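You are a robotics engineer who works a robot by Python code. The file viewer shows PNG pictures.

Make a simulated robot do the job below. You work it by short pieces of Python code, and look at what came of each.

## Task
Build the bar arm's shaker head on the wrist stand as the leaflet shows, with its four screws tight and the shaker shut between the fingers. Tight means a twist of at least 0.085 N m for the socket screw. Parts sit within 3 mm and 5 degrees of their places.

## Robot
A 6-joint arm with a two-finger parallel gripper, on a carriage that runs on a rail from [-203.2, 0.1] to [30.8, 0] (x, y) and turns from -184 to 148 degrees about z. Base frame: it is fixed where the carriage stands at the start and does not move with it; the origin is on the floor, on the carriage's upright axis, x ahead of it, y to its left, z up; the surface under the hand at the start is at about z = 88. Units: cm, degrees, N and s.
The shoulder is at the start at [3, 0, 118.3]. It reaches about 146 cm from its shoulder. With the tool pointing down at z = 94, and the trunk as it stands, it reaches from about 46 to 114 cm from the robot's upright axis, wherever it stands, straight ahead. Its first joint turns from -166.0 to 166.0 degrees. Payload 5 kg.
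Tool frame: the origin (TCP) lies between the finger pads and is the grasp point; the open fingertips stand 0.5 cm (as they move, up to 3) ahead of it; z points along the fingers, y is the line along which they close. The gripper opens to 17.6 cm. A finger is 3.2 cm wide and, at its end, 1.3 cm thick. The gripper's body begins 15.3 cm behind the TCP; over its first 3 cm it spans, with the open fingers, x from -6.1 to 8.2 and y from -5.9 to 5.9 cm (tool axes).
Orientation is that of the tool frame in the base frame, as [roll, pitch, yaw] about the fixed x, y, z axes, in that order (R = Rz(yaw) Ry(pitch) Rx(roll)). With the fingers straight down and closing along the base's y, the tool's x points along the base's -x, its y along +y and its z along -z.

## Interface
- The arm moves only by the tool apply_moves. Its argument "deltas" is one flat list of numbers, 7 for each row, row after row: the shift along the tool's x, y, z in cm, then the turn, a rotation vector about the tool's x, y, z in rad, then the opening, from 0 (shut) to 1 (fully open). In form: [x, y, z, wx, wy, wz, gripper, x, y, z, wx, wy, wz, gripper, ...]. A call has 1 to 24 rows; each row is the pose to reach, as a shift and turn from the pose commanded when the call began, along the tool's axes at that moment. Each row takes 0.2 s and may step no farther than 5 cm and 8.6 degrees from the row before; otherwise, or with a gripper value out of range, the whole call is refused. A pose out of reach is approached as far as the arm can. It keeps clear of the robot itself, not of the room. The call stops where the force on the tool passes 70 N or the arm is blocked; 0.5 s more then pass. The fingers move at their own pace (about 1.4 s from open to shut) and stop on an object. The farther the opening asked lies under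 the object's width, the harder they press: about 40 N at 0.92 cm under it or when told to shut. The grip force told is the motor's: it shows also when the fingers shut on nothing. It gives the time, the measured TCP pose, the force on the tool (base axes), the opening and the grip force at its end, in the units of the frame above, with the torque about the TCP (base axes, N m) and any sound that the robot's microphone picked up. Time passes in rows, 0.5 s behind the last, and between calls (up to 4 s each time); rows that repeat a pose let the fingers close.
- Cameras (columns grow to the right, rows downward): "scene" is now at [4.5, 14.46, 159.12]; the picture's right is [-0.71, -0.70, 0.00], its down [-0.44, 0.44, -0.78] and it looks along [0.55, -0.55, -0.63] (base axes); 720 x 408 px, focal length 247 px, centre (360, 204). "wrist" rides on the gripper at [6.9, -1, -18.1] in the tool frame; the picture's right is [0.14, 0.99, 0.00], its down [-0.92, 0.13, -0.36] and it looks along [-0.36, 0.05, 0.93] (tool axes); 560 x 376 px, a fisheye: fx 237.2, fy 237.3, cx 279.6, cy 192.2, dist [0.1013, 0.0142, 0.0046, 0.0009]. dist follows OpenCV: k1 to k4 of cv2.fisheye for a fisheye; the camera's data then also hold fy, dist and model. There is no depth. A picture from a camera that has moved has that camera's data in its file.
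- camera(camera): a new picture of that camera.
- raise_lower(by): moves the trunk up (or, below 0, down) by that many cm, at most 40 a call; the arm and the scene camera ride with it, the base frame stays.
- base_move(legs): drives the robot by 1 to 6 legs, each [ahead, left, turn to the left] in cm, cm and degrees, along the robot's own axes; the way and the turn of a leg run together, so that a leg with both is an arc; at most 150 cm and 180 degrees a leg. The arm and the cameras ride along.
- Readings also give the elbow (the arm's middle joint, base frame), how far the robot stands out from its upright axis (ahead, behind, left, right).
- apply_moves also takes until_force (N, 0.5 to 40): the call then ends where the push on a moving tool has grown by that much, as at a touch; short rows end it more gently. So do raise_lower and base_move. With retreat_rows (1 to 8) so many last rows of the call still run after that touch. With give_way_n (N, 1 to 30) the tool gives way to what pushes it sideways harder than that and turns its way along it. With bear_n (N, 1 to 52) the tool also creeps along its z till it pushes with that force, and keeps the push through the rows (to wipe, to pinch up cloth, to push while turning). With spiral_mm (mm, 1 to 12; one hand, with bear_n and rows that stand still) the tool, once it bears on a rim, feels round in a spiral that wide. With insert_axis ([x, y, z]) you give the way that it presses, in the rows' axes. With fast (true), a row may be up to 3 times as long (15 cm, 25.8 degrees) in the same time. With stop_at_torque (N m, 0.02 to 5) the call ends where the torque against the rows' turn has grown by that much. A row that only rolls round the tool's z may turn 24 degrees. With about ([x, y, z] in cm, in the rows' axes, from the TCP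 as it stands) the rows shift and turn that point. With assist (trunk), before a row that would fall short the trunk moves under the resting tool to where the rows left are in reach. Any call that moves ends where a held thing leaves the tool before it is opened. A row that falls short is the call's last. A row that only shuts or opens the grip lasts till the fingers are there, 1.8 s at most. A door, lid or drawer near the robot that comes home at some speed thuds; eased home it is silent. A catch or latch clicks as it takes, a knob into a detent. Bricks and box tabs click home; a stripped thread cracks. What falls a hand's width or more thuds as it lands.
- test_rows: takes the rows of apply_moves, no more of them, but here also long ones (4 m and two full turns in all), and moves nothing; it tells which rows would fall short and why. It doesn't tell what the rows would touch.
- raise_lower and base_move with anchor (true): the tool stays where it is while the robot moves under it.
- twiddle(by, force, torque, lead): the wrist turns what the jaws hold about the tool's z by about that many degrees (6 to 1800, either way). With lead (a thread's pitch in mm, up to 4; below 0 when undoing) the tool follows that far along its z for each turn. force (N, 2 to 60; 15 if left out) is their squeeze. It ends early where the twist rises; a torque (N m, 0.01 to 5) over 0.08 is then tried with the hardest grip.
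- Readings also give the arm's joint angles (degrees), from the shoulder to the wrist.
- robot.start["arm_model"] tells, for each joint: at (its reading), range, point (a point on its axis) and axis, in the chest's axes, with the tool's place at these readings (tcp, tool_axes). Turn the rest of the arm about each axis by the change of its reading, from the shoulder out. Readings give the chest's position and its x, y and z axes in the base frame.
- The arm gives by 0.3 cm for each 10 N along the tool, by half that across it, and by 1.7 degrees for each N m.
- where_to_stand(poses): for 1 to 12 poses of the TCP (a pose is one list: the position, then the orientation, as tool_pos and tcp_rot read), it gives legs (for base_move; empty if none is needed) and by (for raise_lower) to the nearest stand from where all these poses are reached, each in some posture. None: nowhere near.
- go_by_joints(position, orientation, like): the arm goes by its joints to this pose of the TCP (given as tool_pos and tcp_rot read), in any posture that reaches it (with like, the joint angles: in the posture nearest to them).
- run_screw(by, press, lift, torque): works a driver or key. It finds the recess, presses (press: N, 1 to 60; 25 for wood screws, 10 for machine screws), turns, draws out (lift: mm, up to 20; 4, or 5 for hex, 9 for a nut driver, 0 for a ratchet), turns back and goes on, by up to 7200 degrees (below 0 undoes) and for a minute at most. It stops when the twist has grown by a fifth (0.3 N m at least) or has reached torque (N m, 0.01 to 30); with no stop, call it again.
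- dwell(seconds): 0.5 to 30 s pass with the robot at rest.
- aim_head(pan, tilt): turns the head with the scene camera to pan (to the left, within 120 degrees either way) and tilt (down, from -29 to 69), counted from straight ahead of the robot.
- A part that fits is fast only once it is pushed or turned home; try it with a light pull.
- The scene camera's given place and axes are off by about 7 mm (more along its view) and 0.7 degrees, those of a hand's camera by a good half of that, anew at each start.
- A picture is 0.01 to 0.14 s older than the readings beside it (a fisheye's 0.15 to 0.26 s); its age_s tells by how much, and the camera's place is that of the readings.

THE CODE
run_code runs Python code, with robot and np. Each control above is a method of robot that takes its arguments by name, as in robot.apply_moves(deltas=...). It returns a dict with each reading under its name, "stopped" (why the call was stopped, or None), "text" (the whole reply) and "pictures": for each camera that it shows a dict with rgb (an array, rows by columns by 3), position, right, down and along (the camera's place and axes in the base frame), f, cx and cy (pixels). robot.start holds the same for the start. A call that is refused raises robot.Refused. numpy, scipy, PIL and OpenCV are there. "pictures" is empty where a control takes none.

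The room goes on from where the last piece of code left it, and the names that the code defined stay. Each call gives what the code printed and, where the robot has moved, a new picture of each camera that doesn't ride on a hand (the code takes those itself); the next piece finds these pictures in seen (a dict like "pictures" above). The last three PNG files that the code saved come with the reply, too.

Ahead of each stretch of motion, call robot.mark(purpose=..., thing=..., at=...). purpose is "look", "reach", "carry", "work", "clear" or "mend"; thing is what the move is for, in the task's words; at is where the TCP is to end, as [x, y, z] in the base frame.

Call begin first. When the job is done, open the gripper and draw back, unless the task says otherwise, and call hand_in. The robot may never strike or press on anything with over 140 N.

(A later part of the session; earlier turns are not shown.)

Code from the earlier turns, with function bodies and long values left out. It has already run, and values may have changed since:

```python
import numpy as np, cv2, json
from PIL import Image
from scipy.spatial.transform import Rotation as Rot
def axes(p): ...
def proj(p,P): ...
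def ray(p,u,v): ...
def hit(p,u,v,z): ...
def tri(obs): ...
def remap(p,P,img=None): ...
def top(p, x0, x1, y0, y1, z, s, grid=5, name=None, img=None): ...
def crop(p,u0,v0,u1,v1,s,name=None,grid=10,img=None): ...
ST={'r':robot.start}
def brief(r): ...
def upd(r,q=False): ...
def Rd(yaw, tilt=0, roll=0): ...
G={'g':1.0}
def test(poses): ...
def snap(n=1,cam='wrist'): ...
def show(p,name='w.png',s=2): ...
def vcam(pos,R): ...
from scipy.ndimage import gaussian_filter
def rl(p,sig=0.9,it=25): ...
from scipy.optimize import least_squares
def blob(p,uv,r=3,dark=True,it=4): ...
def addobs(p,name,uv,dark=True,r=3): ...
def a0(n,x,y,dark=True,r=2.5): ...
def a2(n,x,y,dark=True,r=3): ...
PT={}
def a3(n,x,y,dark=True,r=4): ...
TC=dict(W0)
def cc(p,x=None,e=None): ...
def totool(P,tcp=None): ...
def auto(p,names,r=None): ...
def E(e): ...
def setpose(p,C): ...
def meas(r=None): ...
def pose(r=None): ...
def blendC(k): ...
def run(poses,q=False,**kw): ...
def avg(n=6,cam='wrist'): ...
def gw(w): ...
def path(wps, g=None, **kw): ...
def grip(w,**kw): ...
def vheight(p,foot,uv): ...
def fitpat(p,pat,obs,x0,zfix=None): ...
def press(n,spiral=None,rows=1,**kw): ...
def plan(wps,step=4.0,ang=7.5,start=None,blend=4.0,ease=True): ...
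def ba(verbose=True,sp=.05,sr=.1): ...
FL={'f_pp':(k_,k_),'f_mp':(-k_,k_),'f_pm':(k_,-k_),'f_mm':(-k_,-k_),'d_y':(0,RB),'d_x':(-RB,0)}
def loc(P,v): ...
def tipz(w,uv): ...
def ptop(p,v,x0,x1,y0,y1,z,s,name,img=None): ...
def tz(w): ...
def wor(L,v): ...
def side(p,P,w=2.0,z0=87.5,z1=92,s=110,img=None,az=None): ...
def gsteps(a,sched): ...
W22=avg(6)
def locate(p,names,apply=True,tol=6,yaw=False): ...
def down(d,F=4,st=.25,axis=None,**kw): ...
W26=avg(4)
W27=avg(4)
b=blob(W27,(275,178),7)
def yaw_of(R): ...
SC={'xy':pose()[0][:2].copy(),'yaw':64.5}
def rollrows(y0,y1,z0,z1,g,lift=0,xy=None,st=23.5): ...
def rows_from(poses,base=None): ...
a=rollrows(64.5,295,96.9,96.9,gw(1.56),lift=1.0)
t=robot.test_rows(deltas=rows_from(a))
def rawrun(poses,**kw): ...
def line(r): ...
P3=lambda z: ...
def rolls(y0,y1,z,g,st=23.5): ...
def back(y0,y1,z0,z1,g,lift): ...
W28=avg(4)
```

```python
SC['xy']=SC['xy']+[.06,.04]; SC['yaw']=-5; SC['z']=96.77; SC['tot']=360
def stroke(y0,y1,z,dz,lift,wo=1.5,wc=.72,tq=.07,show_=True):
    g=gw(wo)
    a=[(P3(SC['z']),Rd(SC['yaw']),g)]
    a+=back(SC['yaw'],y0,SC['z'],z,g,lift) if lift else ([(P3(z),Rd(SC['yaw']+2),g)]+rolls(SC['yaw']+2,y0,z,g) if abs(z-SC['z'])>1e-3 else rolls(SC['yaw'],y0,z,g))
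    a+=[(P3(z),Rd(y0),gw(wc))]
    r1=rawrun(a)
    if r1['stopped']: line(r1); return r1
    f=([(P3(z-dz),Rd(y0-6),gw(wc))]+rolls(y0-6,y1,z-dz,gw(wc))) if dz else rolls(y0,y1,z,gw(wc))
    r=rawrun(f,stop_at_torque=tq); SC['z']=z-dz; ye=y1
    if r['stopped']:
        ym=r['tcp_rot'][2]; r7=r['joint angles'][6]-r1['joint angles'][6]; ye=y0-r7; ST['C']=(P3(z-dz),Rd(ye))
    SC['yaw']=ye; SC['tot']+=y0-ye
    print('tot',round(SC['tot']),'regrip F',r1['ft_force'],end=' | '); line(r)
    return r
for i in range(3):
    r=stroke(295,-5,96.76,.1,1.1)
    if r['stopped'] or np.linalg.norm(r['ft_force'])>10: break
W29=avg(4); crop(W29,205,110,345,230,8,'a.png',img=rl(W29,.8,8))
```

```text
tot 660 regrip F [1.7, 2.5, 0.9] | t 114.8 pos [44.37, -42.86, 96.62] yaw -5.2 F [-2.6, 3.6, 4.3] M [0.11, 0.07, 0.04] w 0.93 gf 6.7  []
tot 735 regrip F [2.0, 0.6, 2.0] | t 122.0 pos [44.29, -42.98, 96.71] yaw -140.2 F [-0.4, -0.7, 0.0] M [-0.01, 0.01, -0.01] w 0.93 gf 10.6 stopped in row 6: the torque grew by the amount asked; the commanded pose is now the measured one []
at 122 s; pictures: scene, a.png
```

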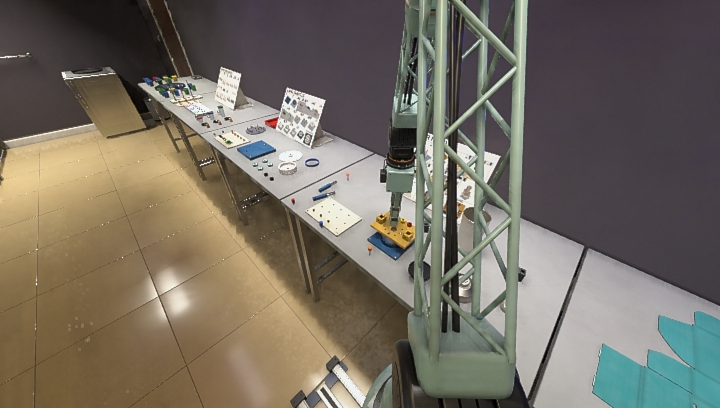

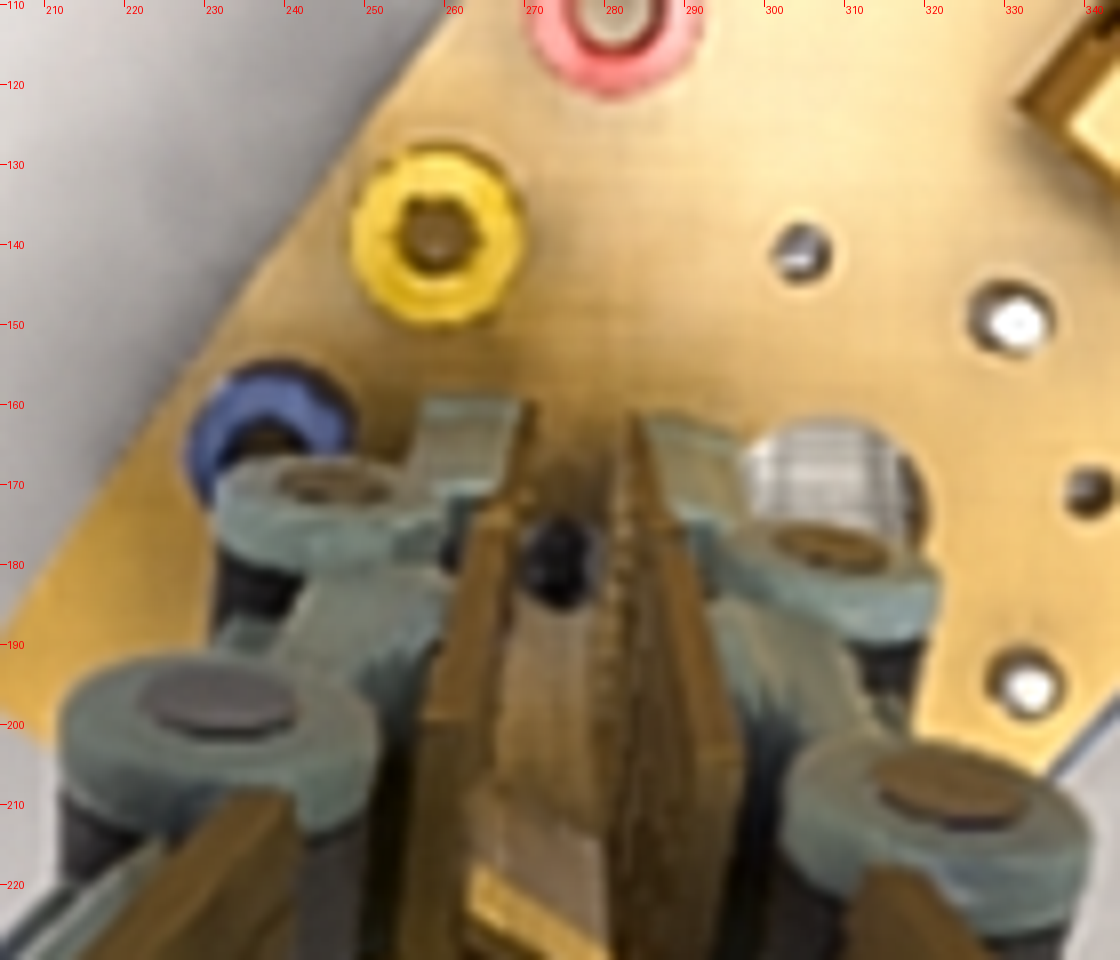

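```python
vF=np.array([42.14,-40.66,93.55,.3])
for n in FL:
    if n[0]=='f': PT['q'+n[1:]]=wor(list(FL[n])+[0],vF)
def circ(p,uv,r,pol=1,chan=None,ang=(0,360)):
    # sub-pixel circle from the strongest radial edges
    I=p.get('f32',p['rgb']).astype(np.float32); I=I.mean(2) if chan is None else I[...,chan]; c=np.array(uv,float)
    for _ in range(3):
        th=np.radians(np.linspace(*ang,36,endpoint=False)); rs=np.arange(max(r-2.2,.5),r+2.2,.1)
        S=cv2.remap(I,(c[0]+np.cos(th)[:,None]*rs).astype(np.float32),(c[1]+np.sin(th)[:,None]*rs).astype(np.float32),cv2.INTER_CUBIC)
        g=gaussian_filter(np.gradient(S,axis=1),(0,2)); g=np.abs(g) if pol==0 else g*pol; k=g.argmax(1); Q=c+np.c_[np.cos(th),np.sin(th)]*rs[k][:,None]
        s=least_squares(lambda v:np.linalg.norm(Q-v[:2],axis=1)-v[2],np.r_[c,r],loss='cauchy',f_scale=.3); c,r=s.x[:2],s.x[2]
    return c,r
def locate(p,names,apply=True,tol=5,sp=.3,sr=.15):
    q=cc(p); ns=[]; uvs=[]
    for n in names:
        uv=proj(q,PT[n]); d=np.linalg.norm(PT[n]-q['position'])
        if not(10<uv[0]<550 and 10<uv[1]<300): continue
        if n[0]=='q': b=circ(p,uv,.3*237/d,1,0)[0]
        else: b=blob(p,uv,(0.42 if n not in('h3','h4','h5') else .5)*237/d+.6,not n.startswith('c_'),10)
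        if b is not None and np.linalg.norm(b-uv)<tol: ns.append(n); uvs.append(b)
    X=np.array([PT[n] for n in ns]); uvs=np.array(uvs)
    s=least_squares(lambda e:np.r_[((proj(cc(p,None,e),X)-uvs)/.2).ravel(),e[:2]/sp,e[2]/.08,e[3:]/sr],np.zeros(6),loss='soft_l1')
    print('locate',ns,np.round(s.x,2),'res',np.round(s.fun[:2*len(ns)]*.2,1))
    if apply:
        cp,cR=ST['C']; ST['C']=(cp+s.x[:3],Rot.from_rotvec(np.radians(s.x[3:])).as_matrix()@cR); setpose(p,pose())
    return s.x
for W,ns,uv in [(W26,['q_mm','q_pp','q_mp'],(275,178.6)),(W27,['q_pp','q_mp'],(275,178.3)),(W28,['q_pp'],(274.8,179.3)),(W29,['q_mm','q_mp'],(274.5,180.3))]:
    e=locate(W,ns,False); q=cc(W,None,e); c,r_=circ(W,uv,5.2,1,None,(20,160)); print('   tcp',np.round(W['tcp'][0]+e[:3],2),'head',np.round(c,1),round(r_,1),vheight(q,PT['q_pm'],c),vheight(q,PT['q_pm'],uv))
show(W29)
```

```text
locate ['q_mm', 'q_pp', 'q_mp'] [-0.06 -0.01 -0.14 -0.02  0.    0.02] res [ 0.   0.  -0.2 -0.2  0.2  0.1]
   tcp [ 44.28 -42.87  96.99] head [275.4 178.3] 4.8 (np.float64(94.39), np.float64(0.3)) (np.float64(94.48), np.float64(0.7))
locate ['q_pp', 'q_mp'] [-0.02  0.09  0.    0.   -0.   -0.25] res [-0.4  1.2  0.3 -1.1]
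   tcp [ 44.32 -42.77  97.13] head [274.9 180.7] 2.5 (np.float64(95.09), np.float64(0.4)) (np.float64(94.4), np.float64(0.4))
locate ['q_pp'] [-0.43  0.06  0.01  0.    0.    0.  ] res [-0.  0.]
   tcp [ 43.95 -42.87  96.78] head [274.9 178.5] 5.7 (np.float64(95.64), np.float64(0.0)) (np.float64(95.84), np.float64(0.1))
locate ['q_mm', 'q_mp'] [-0.06 -0.04 -0.01 -0.01 -0.    0.25] res [-0.5  0.5  1.5 -1.4]
   tcp [ 44.38 -42.93  96.65] head [274.6 183.1] 2.9 (np.float64(95.39), np.float64(1.0)) (np.float64(94.65), np.float64(1.2))
at 122 s; pictures: w.png
```

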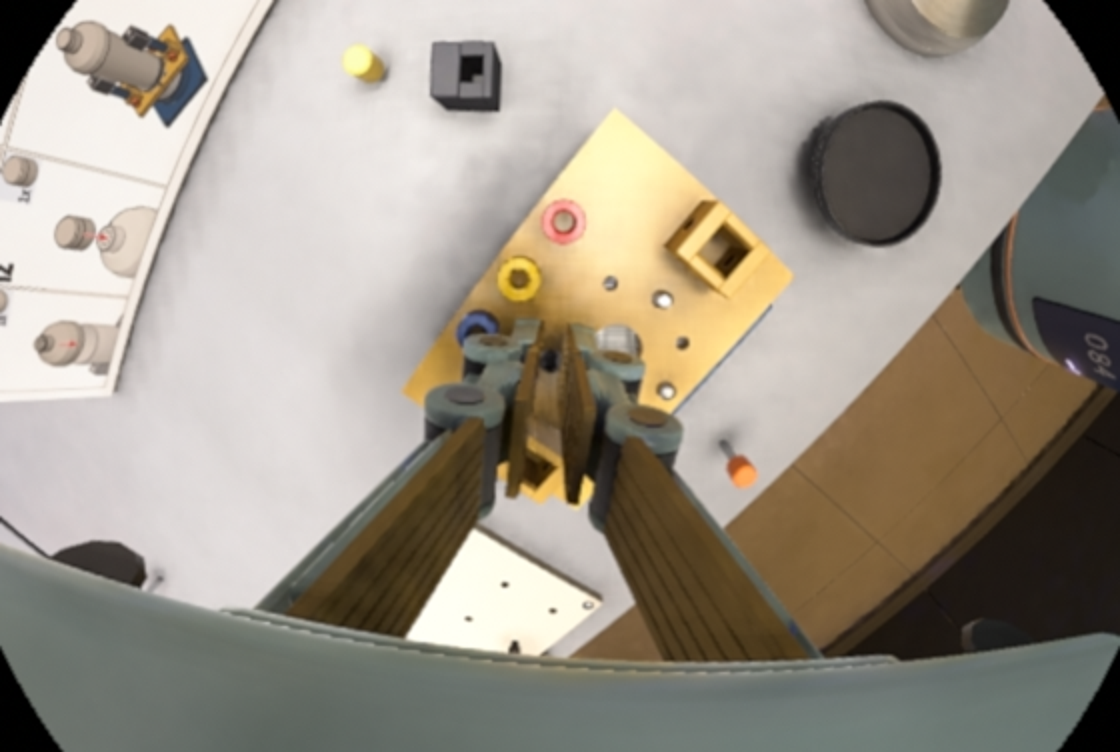

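```python
upd(robot.dwell(seconds=.5)); ST['C']=meas()
W30=avg(8)
e=locate(W30,['q_mm','q_mp'],False,sr=.5)
crop(W30,225,120,355,215,11,'a.png',img=(np.clip(rl(W30,.8,8)/255.,0,1)**.6*255).astype(np.uint8))
crop(W26,225,120,355,215,11,'b.png',img=(np.clip(rl(W26,.8,8)/255.,0,1)**.6*255).astype(np.uint8))
Image.fromarray(np.hstack([side(W22,PT[n],1.5,92.5,95.5,150,rl(W22,.8,10)) for n in('d_y','d_x','q_pp')])).save('c.png')
```

```text
t 122.5 pos [44.29, -42.98, 96.7] rot [-180.0, -0.1, -140.2] F [0.6, -0.8, 0.3] M [-0.05, 0.02, 0.0] w 0.93 gf 9.9 J [46.1, 30.9, 0.0, 126.4, -0.2, 22.6, -85.6] stop: None
  > mean force: [-0.05, -0.99, -0.01]
locate ['q_mm', 'q_mp'] [-0.13  0.02 -0.01 -0.09 -0.02  0.19] res [ 0.   0.1 -0.  -0.1]
elev 43
elev 37
elev 44
at 123 s; pictures: scene, a.png, b.png, c.png
```

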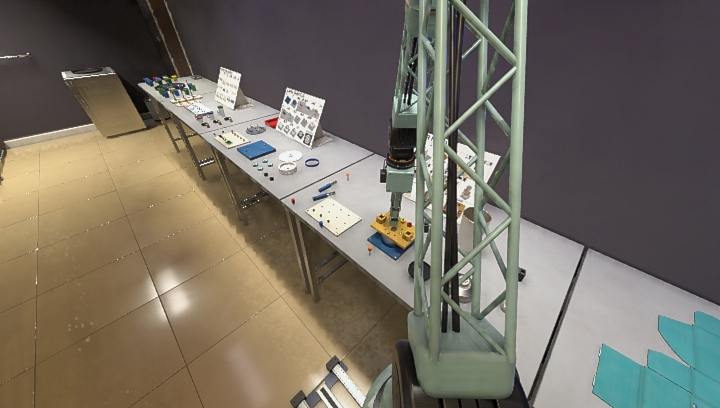

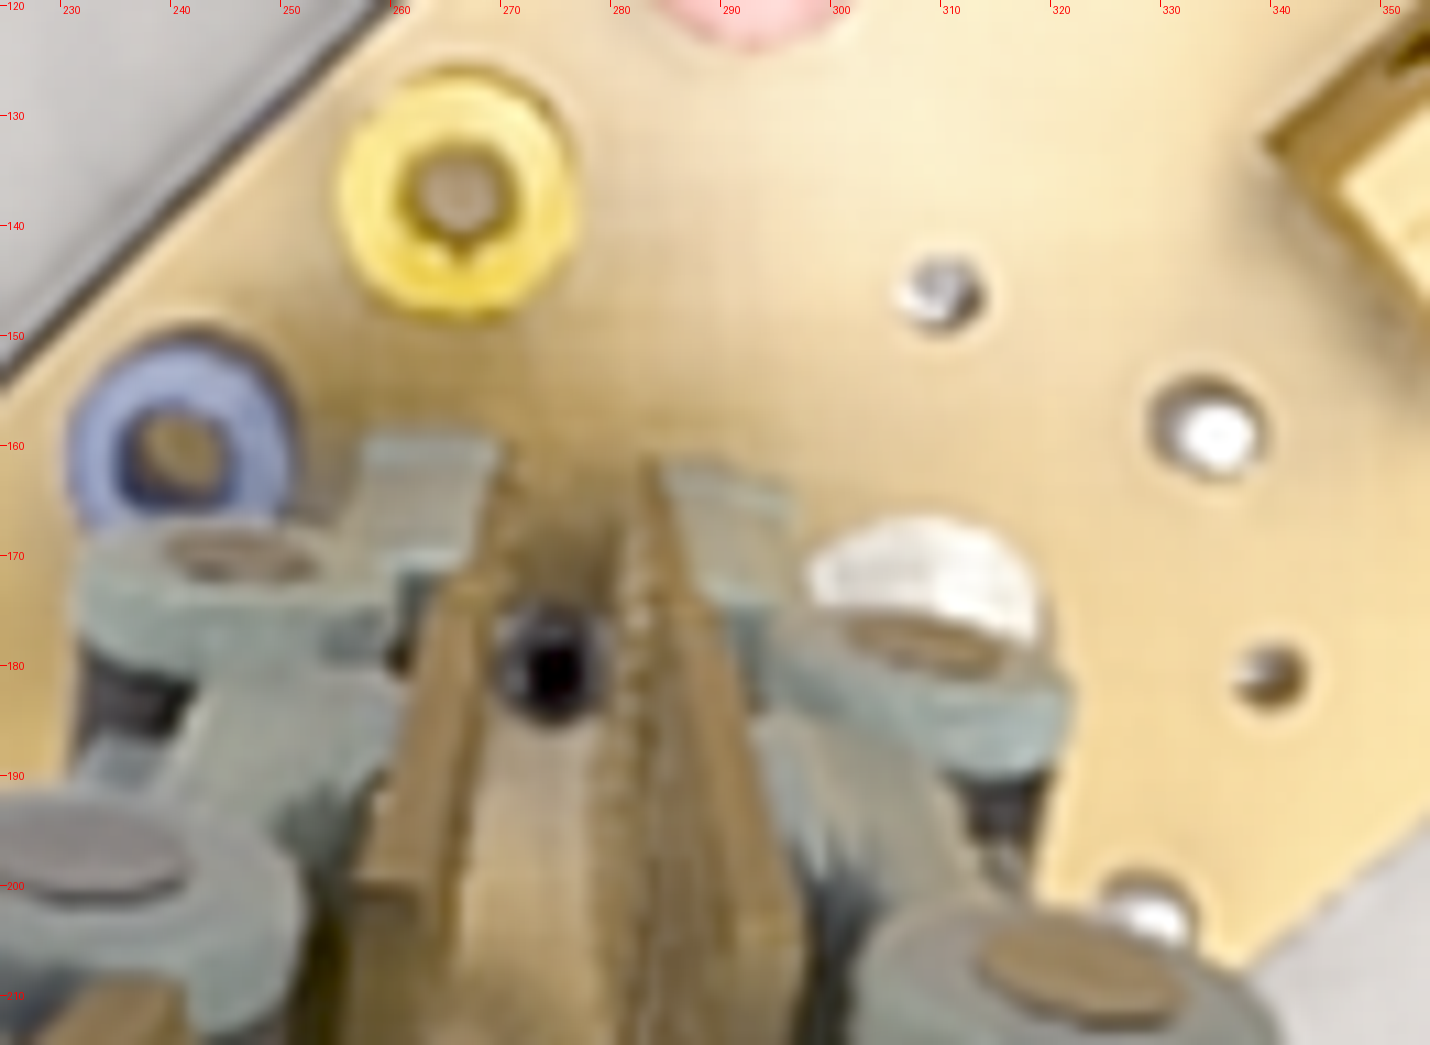

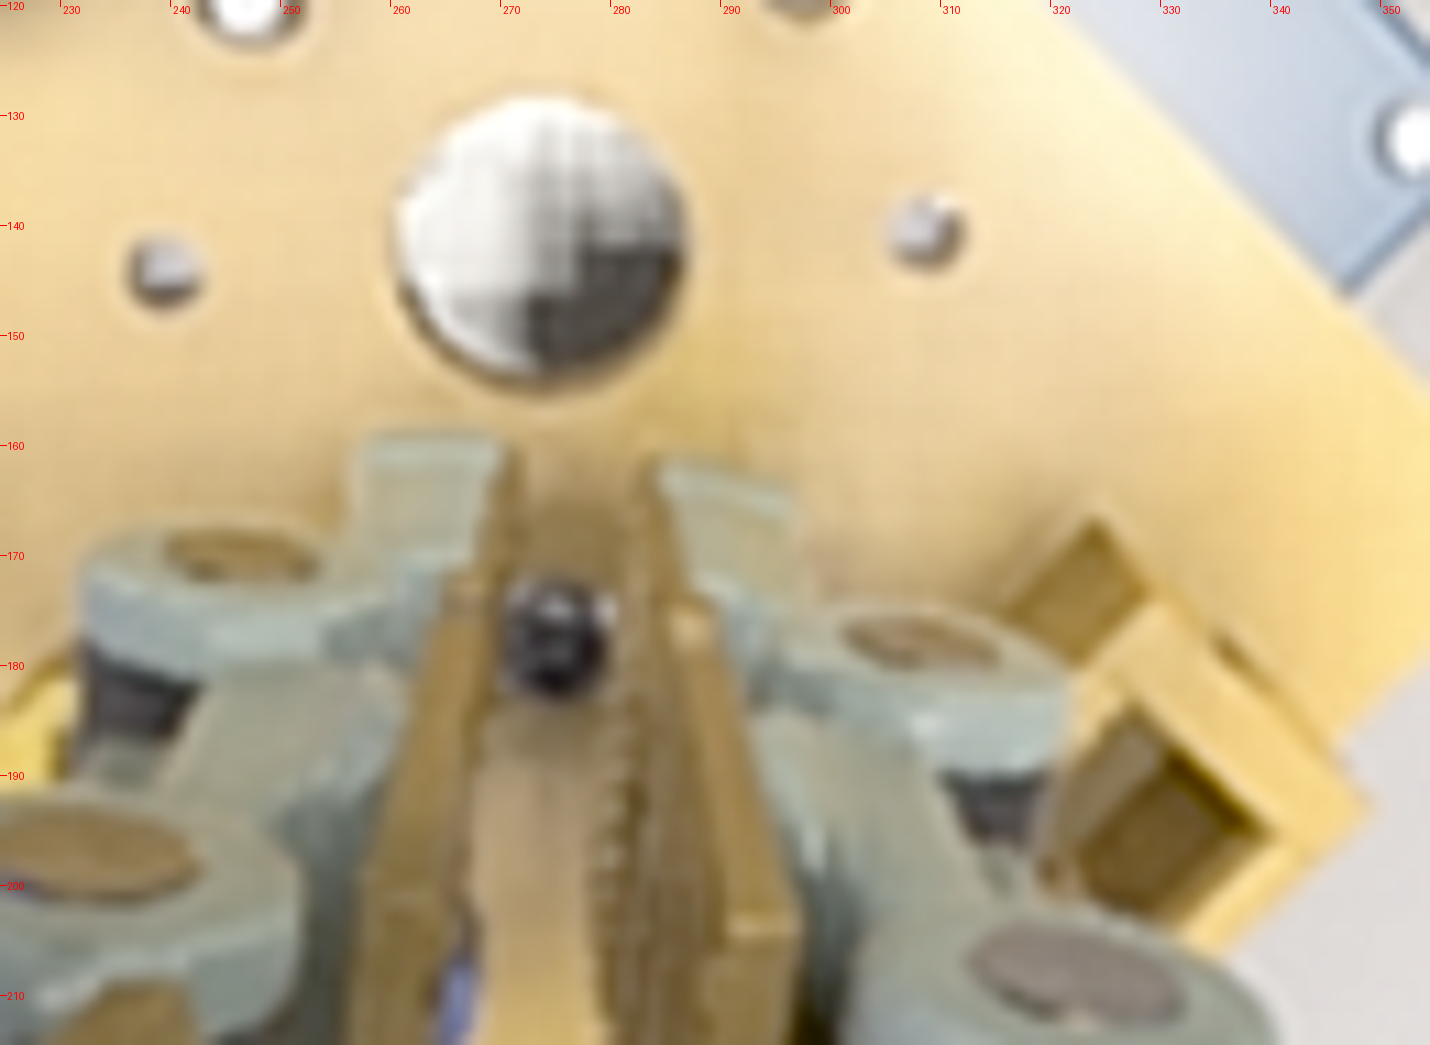

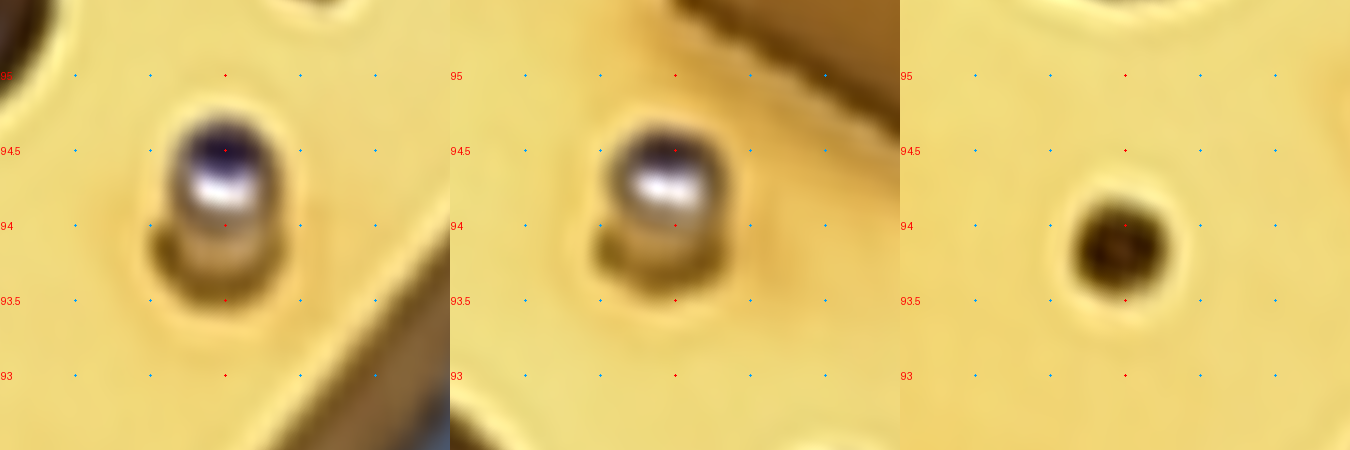

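```python
for W,ns,uv in [(W26,['q_mm','q_pp','q_mp'],(275.1,178.4)),(W30,['q_mm','q_mp'],(274.7,180.5))]:
    e=locate(W,ns,False,sr=.5); q=cc(W,None,e); print(np.round(W['tcp'][0]+e[:3],2),vheight(q,PT['q_pm'],uv))
print(PT['q_pm'])
q=cc(W30,None,e); print('sockets',[np.round(loc(hit(q,*uv,94.6),vF),2) for uv in[(266,137.3),(240.7,161.6)]])
```

```text
locate ['q_mm', 'q_pp', 'q_mp'] [-0.06  0.01 -0.14 -0.22  0.    0.04] res [ 0.   0.  -0.2 -0.1  0.2  0.1]
[ 44.28 -42.85  96.99] (np.float64(94.41), np.float64(0.6))
locate ['q_mm', 'q_mp'] [-0.13  0.02 -0.01 -0.09 -0.02  0.19] res [ 0.   0.1 -0.  -0.1]
[ 44.16 -42.96  96.69] (np.float64(94.21), np.float64(0.5))
[ 44.35769436 -42.85459147  93.55      ]
sockets [array([ 0.03, -5.56,  1.05]), array([ 3.07, -5.53,  1.05])]
at 123 s; pictures: none, as the robot has not moved
```

```python
ST['C']=(pose()[0],Rd(219.8)); SC['yaw']=219.8; SC['z']=pose()[0][2]
SC['xy']=pose()[0][:2]+[.12,.11]
def stroke(y0,y1,z,dz,lift,wo=1.5,wc=.66,tq=.07):
    g=gw(wo); p_,R_=pose()
    a=[(p_,R_,g)]
    if lift: a+=back(SC['yaw'],y0,SC['z'],z,g,lift)
    else: a+=[(P3(z),Rd(SC['yaw']+4),g)]+rolls(SC['yaw']+4,y0,z,g)
    a+=[(P3(z),Rd(y0),gw(wc))]
    r1=rawrun(a)
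    if r1['stopped']: line(r1); return r1
    f=([(P3(z-dz),Rd(y0-6),gw(wc))]+rolls(y0-6,y1,z-dz,gw(wc))) if dz else rolls(y0,y1,z,gw(wc))
    r=rawrun(f,stop_at_torque=tq); SC['z']=z-dz; ye=y1
    if r['stopped']:
        r7=r['joint angles'][6]-r1['joint angles'][6]; ye=y0-r7; ST['C']=(P3(z-dz),Rd(ye))
    SC['yaw']=ye; SC['tot']+=y0-ye
    print('tot',round(SC['tot']),'regrip F',r1['ft_force'],r1['tool_pos'],end=' | '); line(r)
    return r
for i in range(3):
    r=stroke(295,-5,96.72,.08,1.1)
    if r['stopped'] or np.linalg.norm(r['ft_force'])>10: break
```

```text
tot 757 regrip F [-1.0, -0.1, 3.1] [44.42, -42.86, 96.67] | t 126.0 pos [44.41, -42.82, 96.66] yaw -86.4 F [-1.8, -0.9, 1.3] M [-0.04, 0.03, 0.02] w 0.93 gf 12.0 stopped in row 3: the torque grew by the amount asked; the commanded pose is now the measured one []
at 126 s; pictures: scene
```

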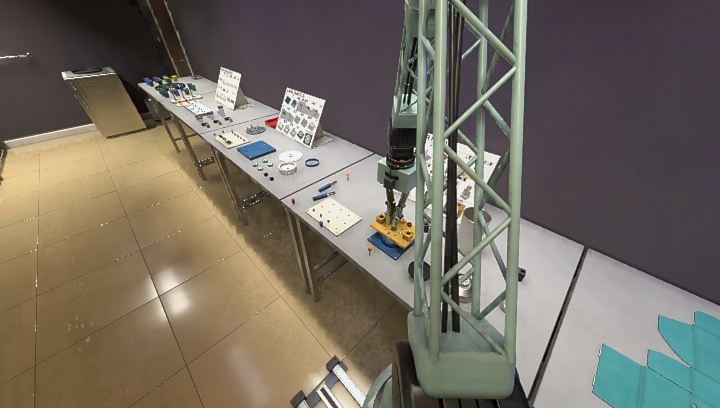

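```python
r=upd(robot.twiddle(by=30,force=20,torque=0.13,lead=0.8)); ST['C']=meas()
```

```text
t 138.7 pos [44.31, -42.77, 96.73] rot [179.9, 0.0, -116.5] F [-0.7, 0.6, 2.3] M [0.04, 0.01, 0.05] w 1.55 gf 0.0 J [46.0, 30.9, 0.0, 126.4, -0.1, 22.8, -109.4] stop: None
  > mean force: [-0.08, 0.41, 1.65]
  > fingers rolled: 30.0
  > strokes: 1
at 139 s; pictures: scene
```

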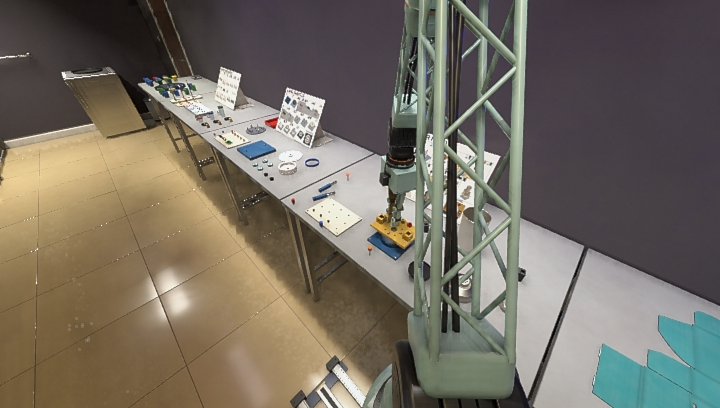

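```python
p_=pose()[0]; ST['C']=(np.r_[p_[:2],96.68],Rd(243.5)); SC['yaw']=243.5; SC['z']=96.68; SC['xy']=p_[:2]+[0,-.02]; SC['tot']+=30
for i in range(3):
    r=stroke(295,-5,96.93,.04,1.0)
    if r['stopped'] or np.linalg.norm(r['ft_force'])>10: break
```

```text
tot 1087 regrip F [-0.3, -0.5, 0.2] [44.38, -42.79, 97.0] | t 145.1 pos [44.41, -42.85, 96.99] yaw -5.4 F [0.4, 1.5, 3.2] M [0.11, -0.16, 0.0] w 0.87 gf 21.2  []
tot 1387 regrip F [-1.3, 0.2, 1.2] [44.3, -42.9, 96.94] | t 154.1 pos [44.29, -42.81, 97.05] yaw -5.6 F [-1.6, 2.6, 4.3] M [0.11, 0.15, -0.01] w 0.88 gf 10.4  []
tot 1687 regrip F [-0.7, -1.7, 0.3] [44.44, -43.1, 97.02] | t 163.5 pos [44.35, -42.82, 96.94] yaw -5.5 F [1.2, 0.4, 0.2] M [0.03, -0.03, 0.04] w 0.88 gf 8.2  []
at 163 s; pictures: scene
```

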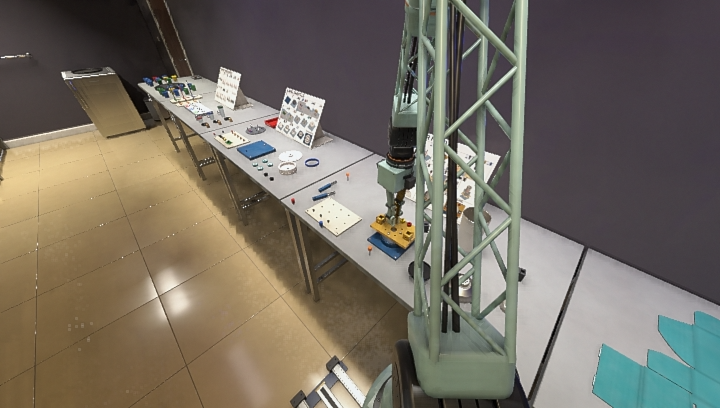

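```python
upd(robot.dwell(seconds=.5))
W31=avg(8)
e=locate(W31,['q_mm','q_pp','c_pp','h1','h2','h3','h4'],False,sr=.4)
def gam(p,g=.55,it=8): return (np.clip(rl(p,.8,it)/255.,0,1)**g*255).astype(np.uint8)
crop(W31,215,140,335,230,12,'a.png',img=gam(W31)); show(W31)
q=cc(W31,None,e); print(W31['tcp'][0]+e[:3],[np.round(proj(q,[*PT['q_pm'][:2],z]),1) for z in(93.55,94,94.5)])
```

```text
t 164.0 pos [44.35, -42.82, 96.94] rot [180.0, 0.1, -5.1] F [-0.1, -0.1, -0.3] M [0.0, 0.01, -0.06] w 0.88 gf 8.0 J [46.0, 30.8, 0.0, 126.3, 0.2, 23.0, 139.0] stop: None
  > mean force: [-0.27, -0.28, 0.27]
locate ['q_mm', 'q_pp', 'c_pp'] [ 0.22 -0.11  0.01  0.82  0.31 -0.08] res [-0.1  0.2  1.7 -0.7 -0.2  0.1]
[ 44.52630939 -42.89870795  96.90270897] [array([275. , 176.8]), array([274.9, 178.3]), array([274.8, 180.1])]
at 164 s; pictures: scene, a.png, w.png
```

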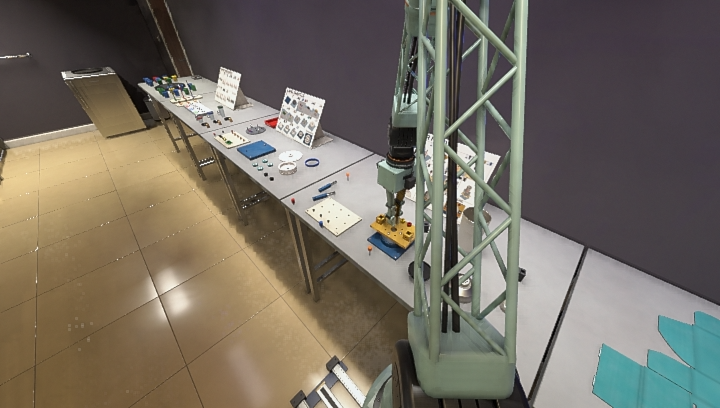

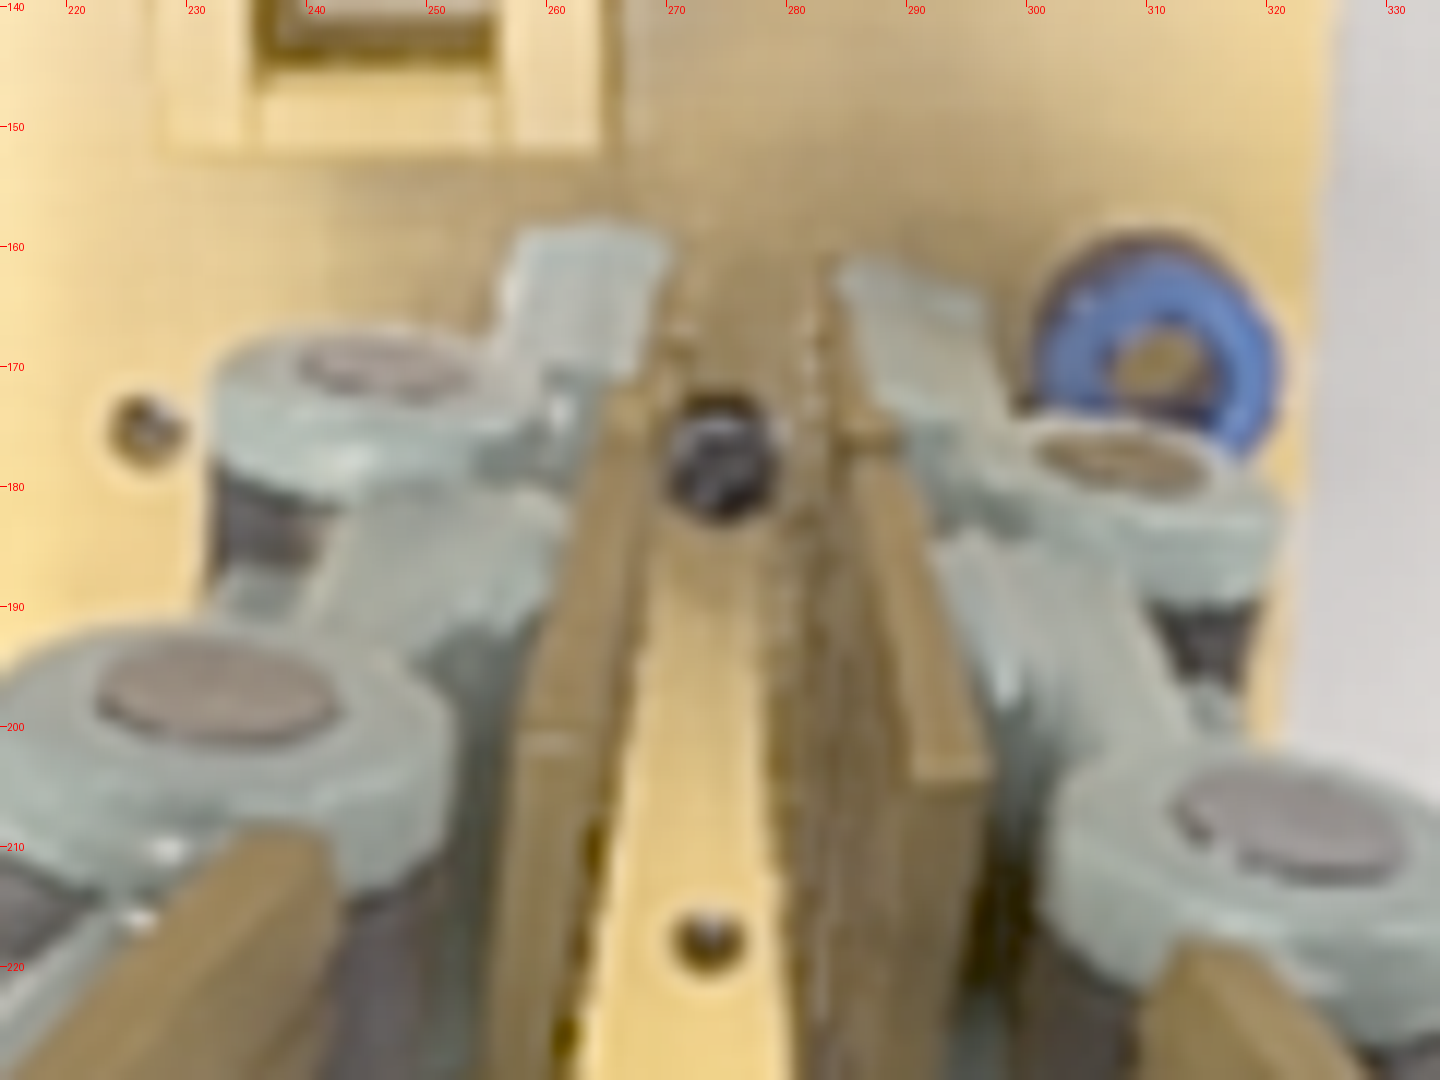

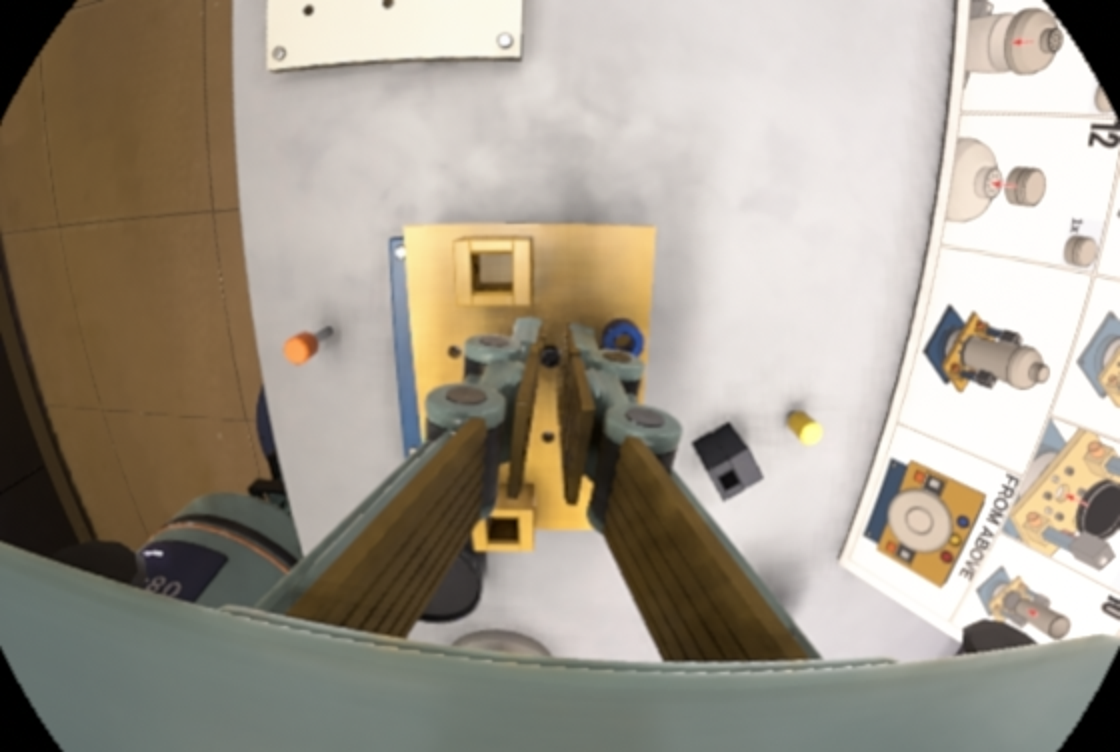

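```python
g=gw(1.5); p_,R_=pose()
line(rawrun([(p_,R_,g),(P3(96.8),Rd(0),g)]+rolls(0,38,96.8,g)))
r=upd(robot.twiddle(by=45,force=30,torque=0.13,lead=0.8)); ST['C']=meas()
```

```text
t 165.9 pos [44.3, -42.92, 96.74] yaw 37.9 F [0.7, -0.2, 0.3] M [0.02, 0.04, 0.0] w 1.53 gf 0.0  []
t 171.0 pos [44.38, -42.77, 96.81] rot [-179.9, 0.0, -7.4] F [0.3, -0.1, 1.1] M [0.01, 0.03, 0.0] w 1.53 gf 0.1 J [46.1, 30.9, 0.0, 126.4, 0.2, 22.8, 141.2] stop: None
  > mean force: [-0.09, 0.04, 0.92]
  > fingers rolled: 45.0
  > strokes: 1
at 171 s; pictures: scene
```

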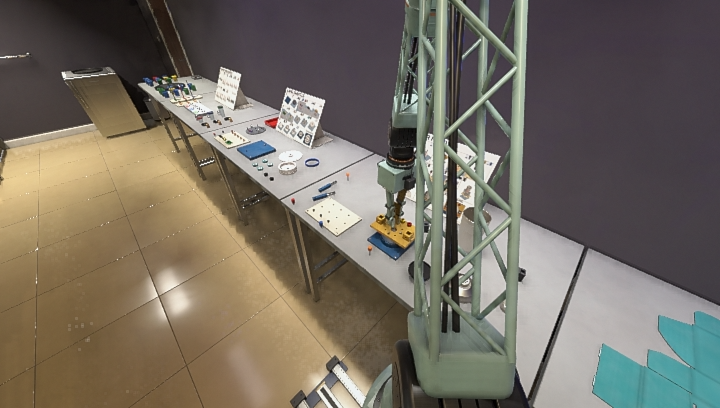

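```python
p_=pose()[0]; ST['C']=(np.r_[SC['xy'],96.79],Rd(-7)); SC['yaw']=-7; SC['tot']+=45; G['g']=gw(1.5)
a=[(P3(96.79-.06*i),Rd(-7),gw(1.5)) for i in range(1,11)]
r=rawrun(a,until_force=2.5); brief(r)
```

```text
t 172.3 pos [44.38, -42.77, 96.81] rot [-179.9, 0.0, -7.4] F [0.6, -1.1, 0.8] M [0.01, 0.01, 0.01] w 1.53 gf 0.0 J [46.1, 30.9, 0.0, 126.4, 0.2, 22.8, 141.2] stop: stopped in row 4: the force on the tool changed by as much as was asked; the commanded pose now lies on the row's line, as far along as the tool got
  > joints allow a turn about the tool's z of: [30.0, -310.0]
  > stopped in row 4: the force on the tool changed by as much as was asked; the commanded pose now lies on the row's line, as far along as the tool got
at 172 s; pictures: scene
```

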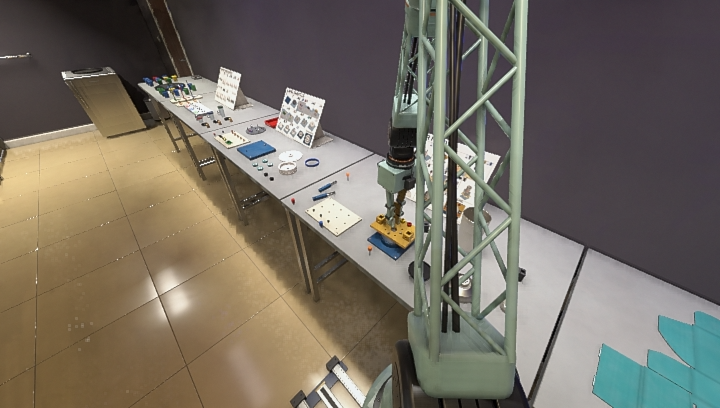

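```python
ST['C']=(P3(96.8),Rd(-7)); SC['z']=96.8
for i in range(4):
    r=stroke(295,-5,96.93,0,1.1,wc=.56,tq=.08)
    if r['stopped'] or np.linalg.norm(r['ft_force'])>10: break
```

```text
tot 1840 regrip F [1.6, 1.5, 1.3] [44.35, -42.8, 97.05] | t 179.5 pos [44.24, -42.81, 96.9] yaw -173.0 F [-0.2, -0.5, 0.1] M [0.0, 0.0, 0.02] w 0.91 gf 14.7 stopped in row 6: the torque grew by the amount asked; the commanded pose is now the measured one []
at 179 s; pictures: scene
```

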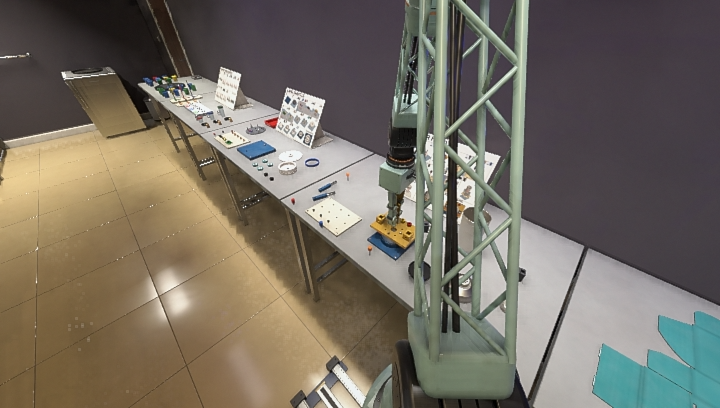

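```python
r=upd(robot.twiddle(by=20,force=30,torque=0.13,lead=0.8)); ST['C']=meas()
```

```text
t 190.7 pos [44.24, -42.78, 96.9] rot [-179.8, 0.1, 167.0] F [-0.7, 0.3, -0.3] M [-0.02, 0.02, 0.02] w 1.56 gf 0.0 J [46.0, 30.7, 0.0, 126.6, -0.3, 22.5, -32.7] stop: None
  > mean force: [0.06, 0.28, -0.03]
  > fingers rolled: 20.0
  > strokes: 1
at 191 s; pictures: scene
```

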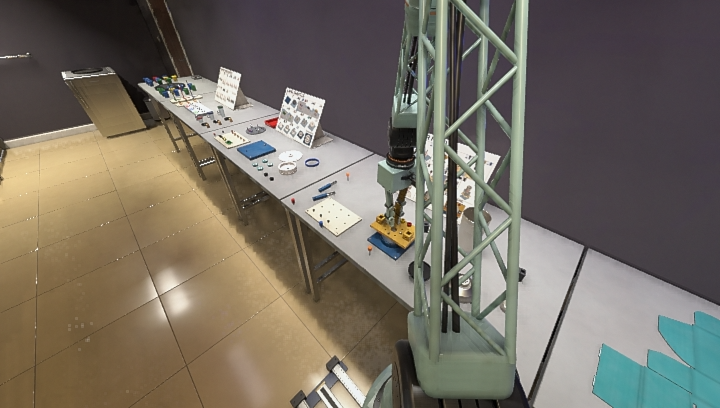

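```python
p_=pose()[0]; ST['C']=(np.r_[p_[:2],96.9],Rd(167)); SC['xy']=p_[:2]+[.06,-.05]; SC['tot']+=20; g=gw(1.5)
line(rawrun([(P3(96.9),Rd(172),g)]+rolls(172,217,96.9,g)+[(P3(96.9),Rd(217),0)]))
r=rawrun(rolls(217,167,96.9,0,st=5),stop_at_torque=.12); line(r)
for i in range(3): line(upd(robot.dwell(seconds=.5),q=True))
```

```text
t 192.5 pos [44.41, -42.91, 96.86] yaw -143.1 F [-1.4, 2.0, -0.3] M [0.06, 0.03, 0.02] w 0.94 gf 39.9  []
t 194.3 pos [44.38, -42.93, 96.87] yaw -169.8 F [-0.3, 0.7, 0.2] M [0.0, 0.02, -0.03] w 0.82 gf 39.5 stopped in row 7: the torque grew by the amount asked; the commanded pose is now the measured one []
t 194.8 pos [44.38, -42.92, 96.87] yaw -169.7 F [-0.3, 0.5, -0.8] M [0.03, 0.06, 0.01] w 0.82 gf 39.5  ['mean force: [-0.42, 0.54, 0.13]']
t 195.3 pos [44.38, -42.92, 96.87] yaw -169.7 F [-0.4, 0.5, -1.0] M [0.02, -0.02, -0.01] w 0.82 gf 39.5  ['mean force: [-0.19, 0.56, 0.42]']
t 195.8 pos [44.38, -42.92, 96.87] yaw -169.7 F [-0.1, 0.5, -0.3] M [0.01, 0.04, -0.01] w 0.82 gf 39.2  ['mean force: [0.33, 0.03, 0.31]']
at 196 s; pictures: scene
```

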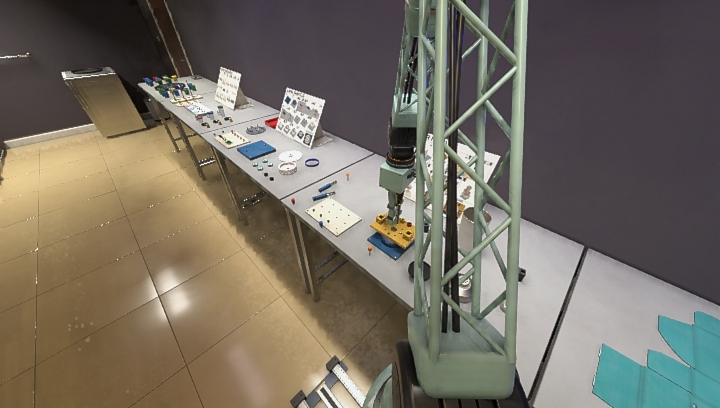

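```python
ST['C']=(P3(96.9),Rd(190.3)); SC['tot']+=27
r=rawrun(rolls(190.3,166.3,96.9,0,st=1.5),stop_at_torque=.14); line(r)
```

```text
t 198.8 pos [44.38, -42.91, 96.87] yaw -178.4 F [0.7, 1.0, 0.3] M [0.0, 0.03, 0.02] w 0.86 gf 39.7 stopped in row 7: the torque grew by the amount asked; the commanded pose is now the measured one []
at 199 s; pictures: scene
```

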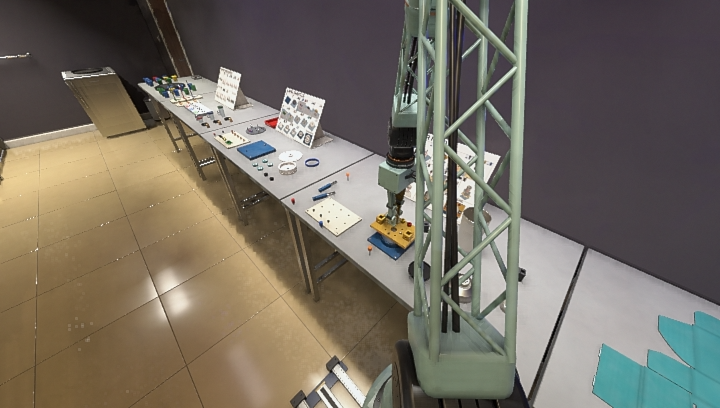

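```python
ST['C']=(meas()[0],Rd(181.6)); p_,R_=pose()
robot.mark(purpose='clear',thing='first screw',at=list(p_+[0,0,4]))
rawrun([(p_,R_,gw(1.7))])
robot.mark(purpose='reach',thing='second screw',at=[66.66,-29.13,92.45])
Ry=Rd(270)
run(path([(p_+[0,0,4.5],R_),((63,-31,100.5),Rd(255)),((66.66,-28.7,95),Ry)],step=3.5)); blendC(.6)
W32=avg(6); show(W32); crop(W32,225,120,335,230,9,'a.png',img=rl(W32,.8,8))
Image.fromarray(np.hstack([side(W32,PT[n],1.5,92.5,95.5,150,gam(W32,.7)) for n in('q_pm','d_y','q_pp')])).save('c.png')
```

```text
t 203.3 pos [66.64, -28.41, 94.91] rot [179.7, 0.2, -89.8] F [-0.4, 0.4, 0.2] M [-0.02, -0.02, 0.0] w 1.64 gf 0.1 J [24.2, 37.4, 0.0, 113.3, 0.2, 29.6, -114.5] stop: None
  > joints allow a turn about the tool's z of: [280.0, -60.0]
   M-C [-0.02  0.29 -0.09] [0.2 0.3 0.2]
elev 38
elev 36
elev 39
at 203 s; pictures: scene, w.png, a.png, c.png
```

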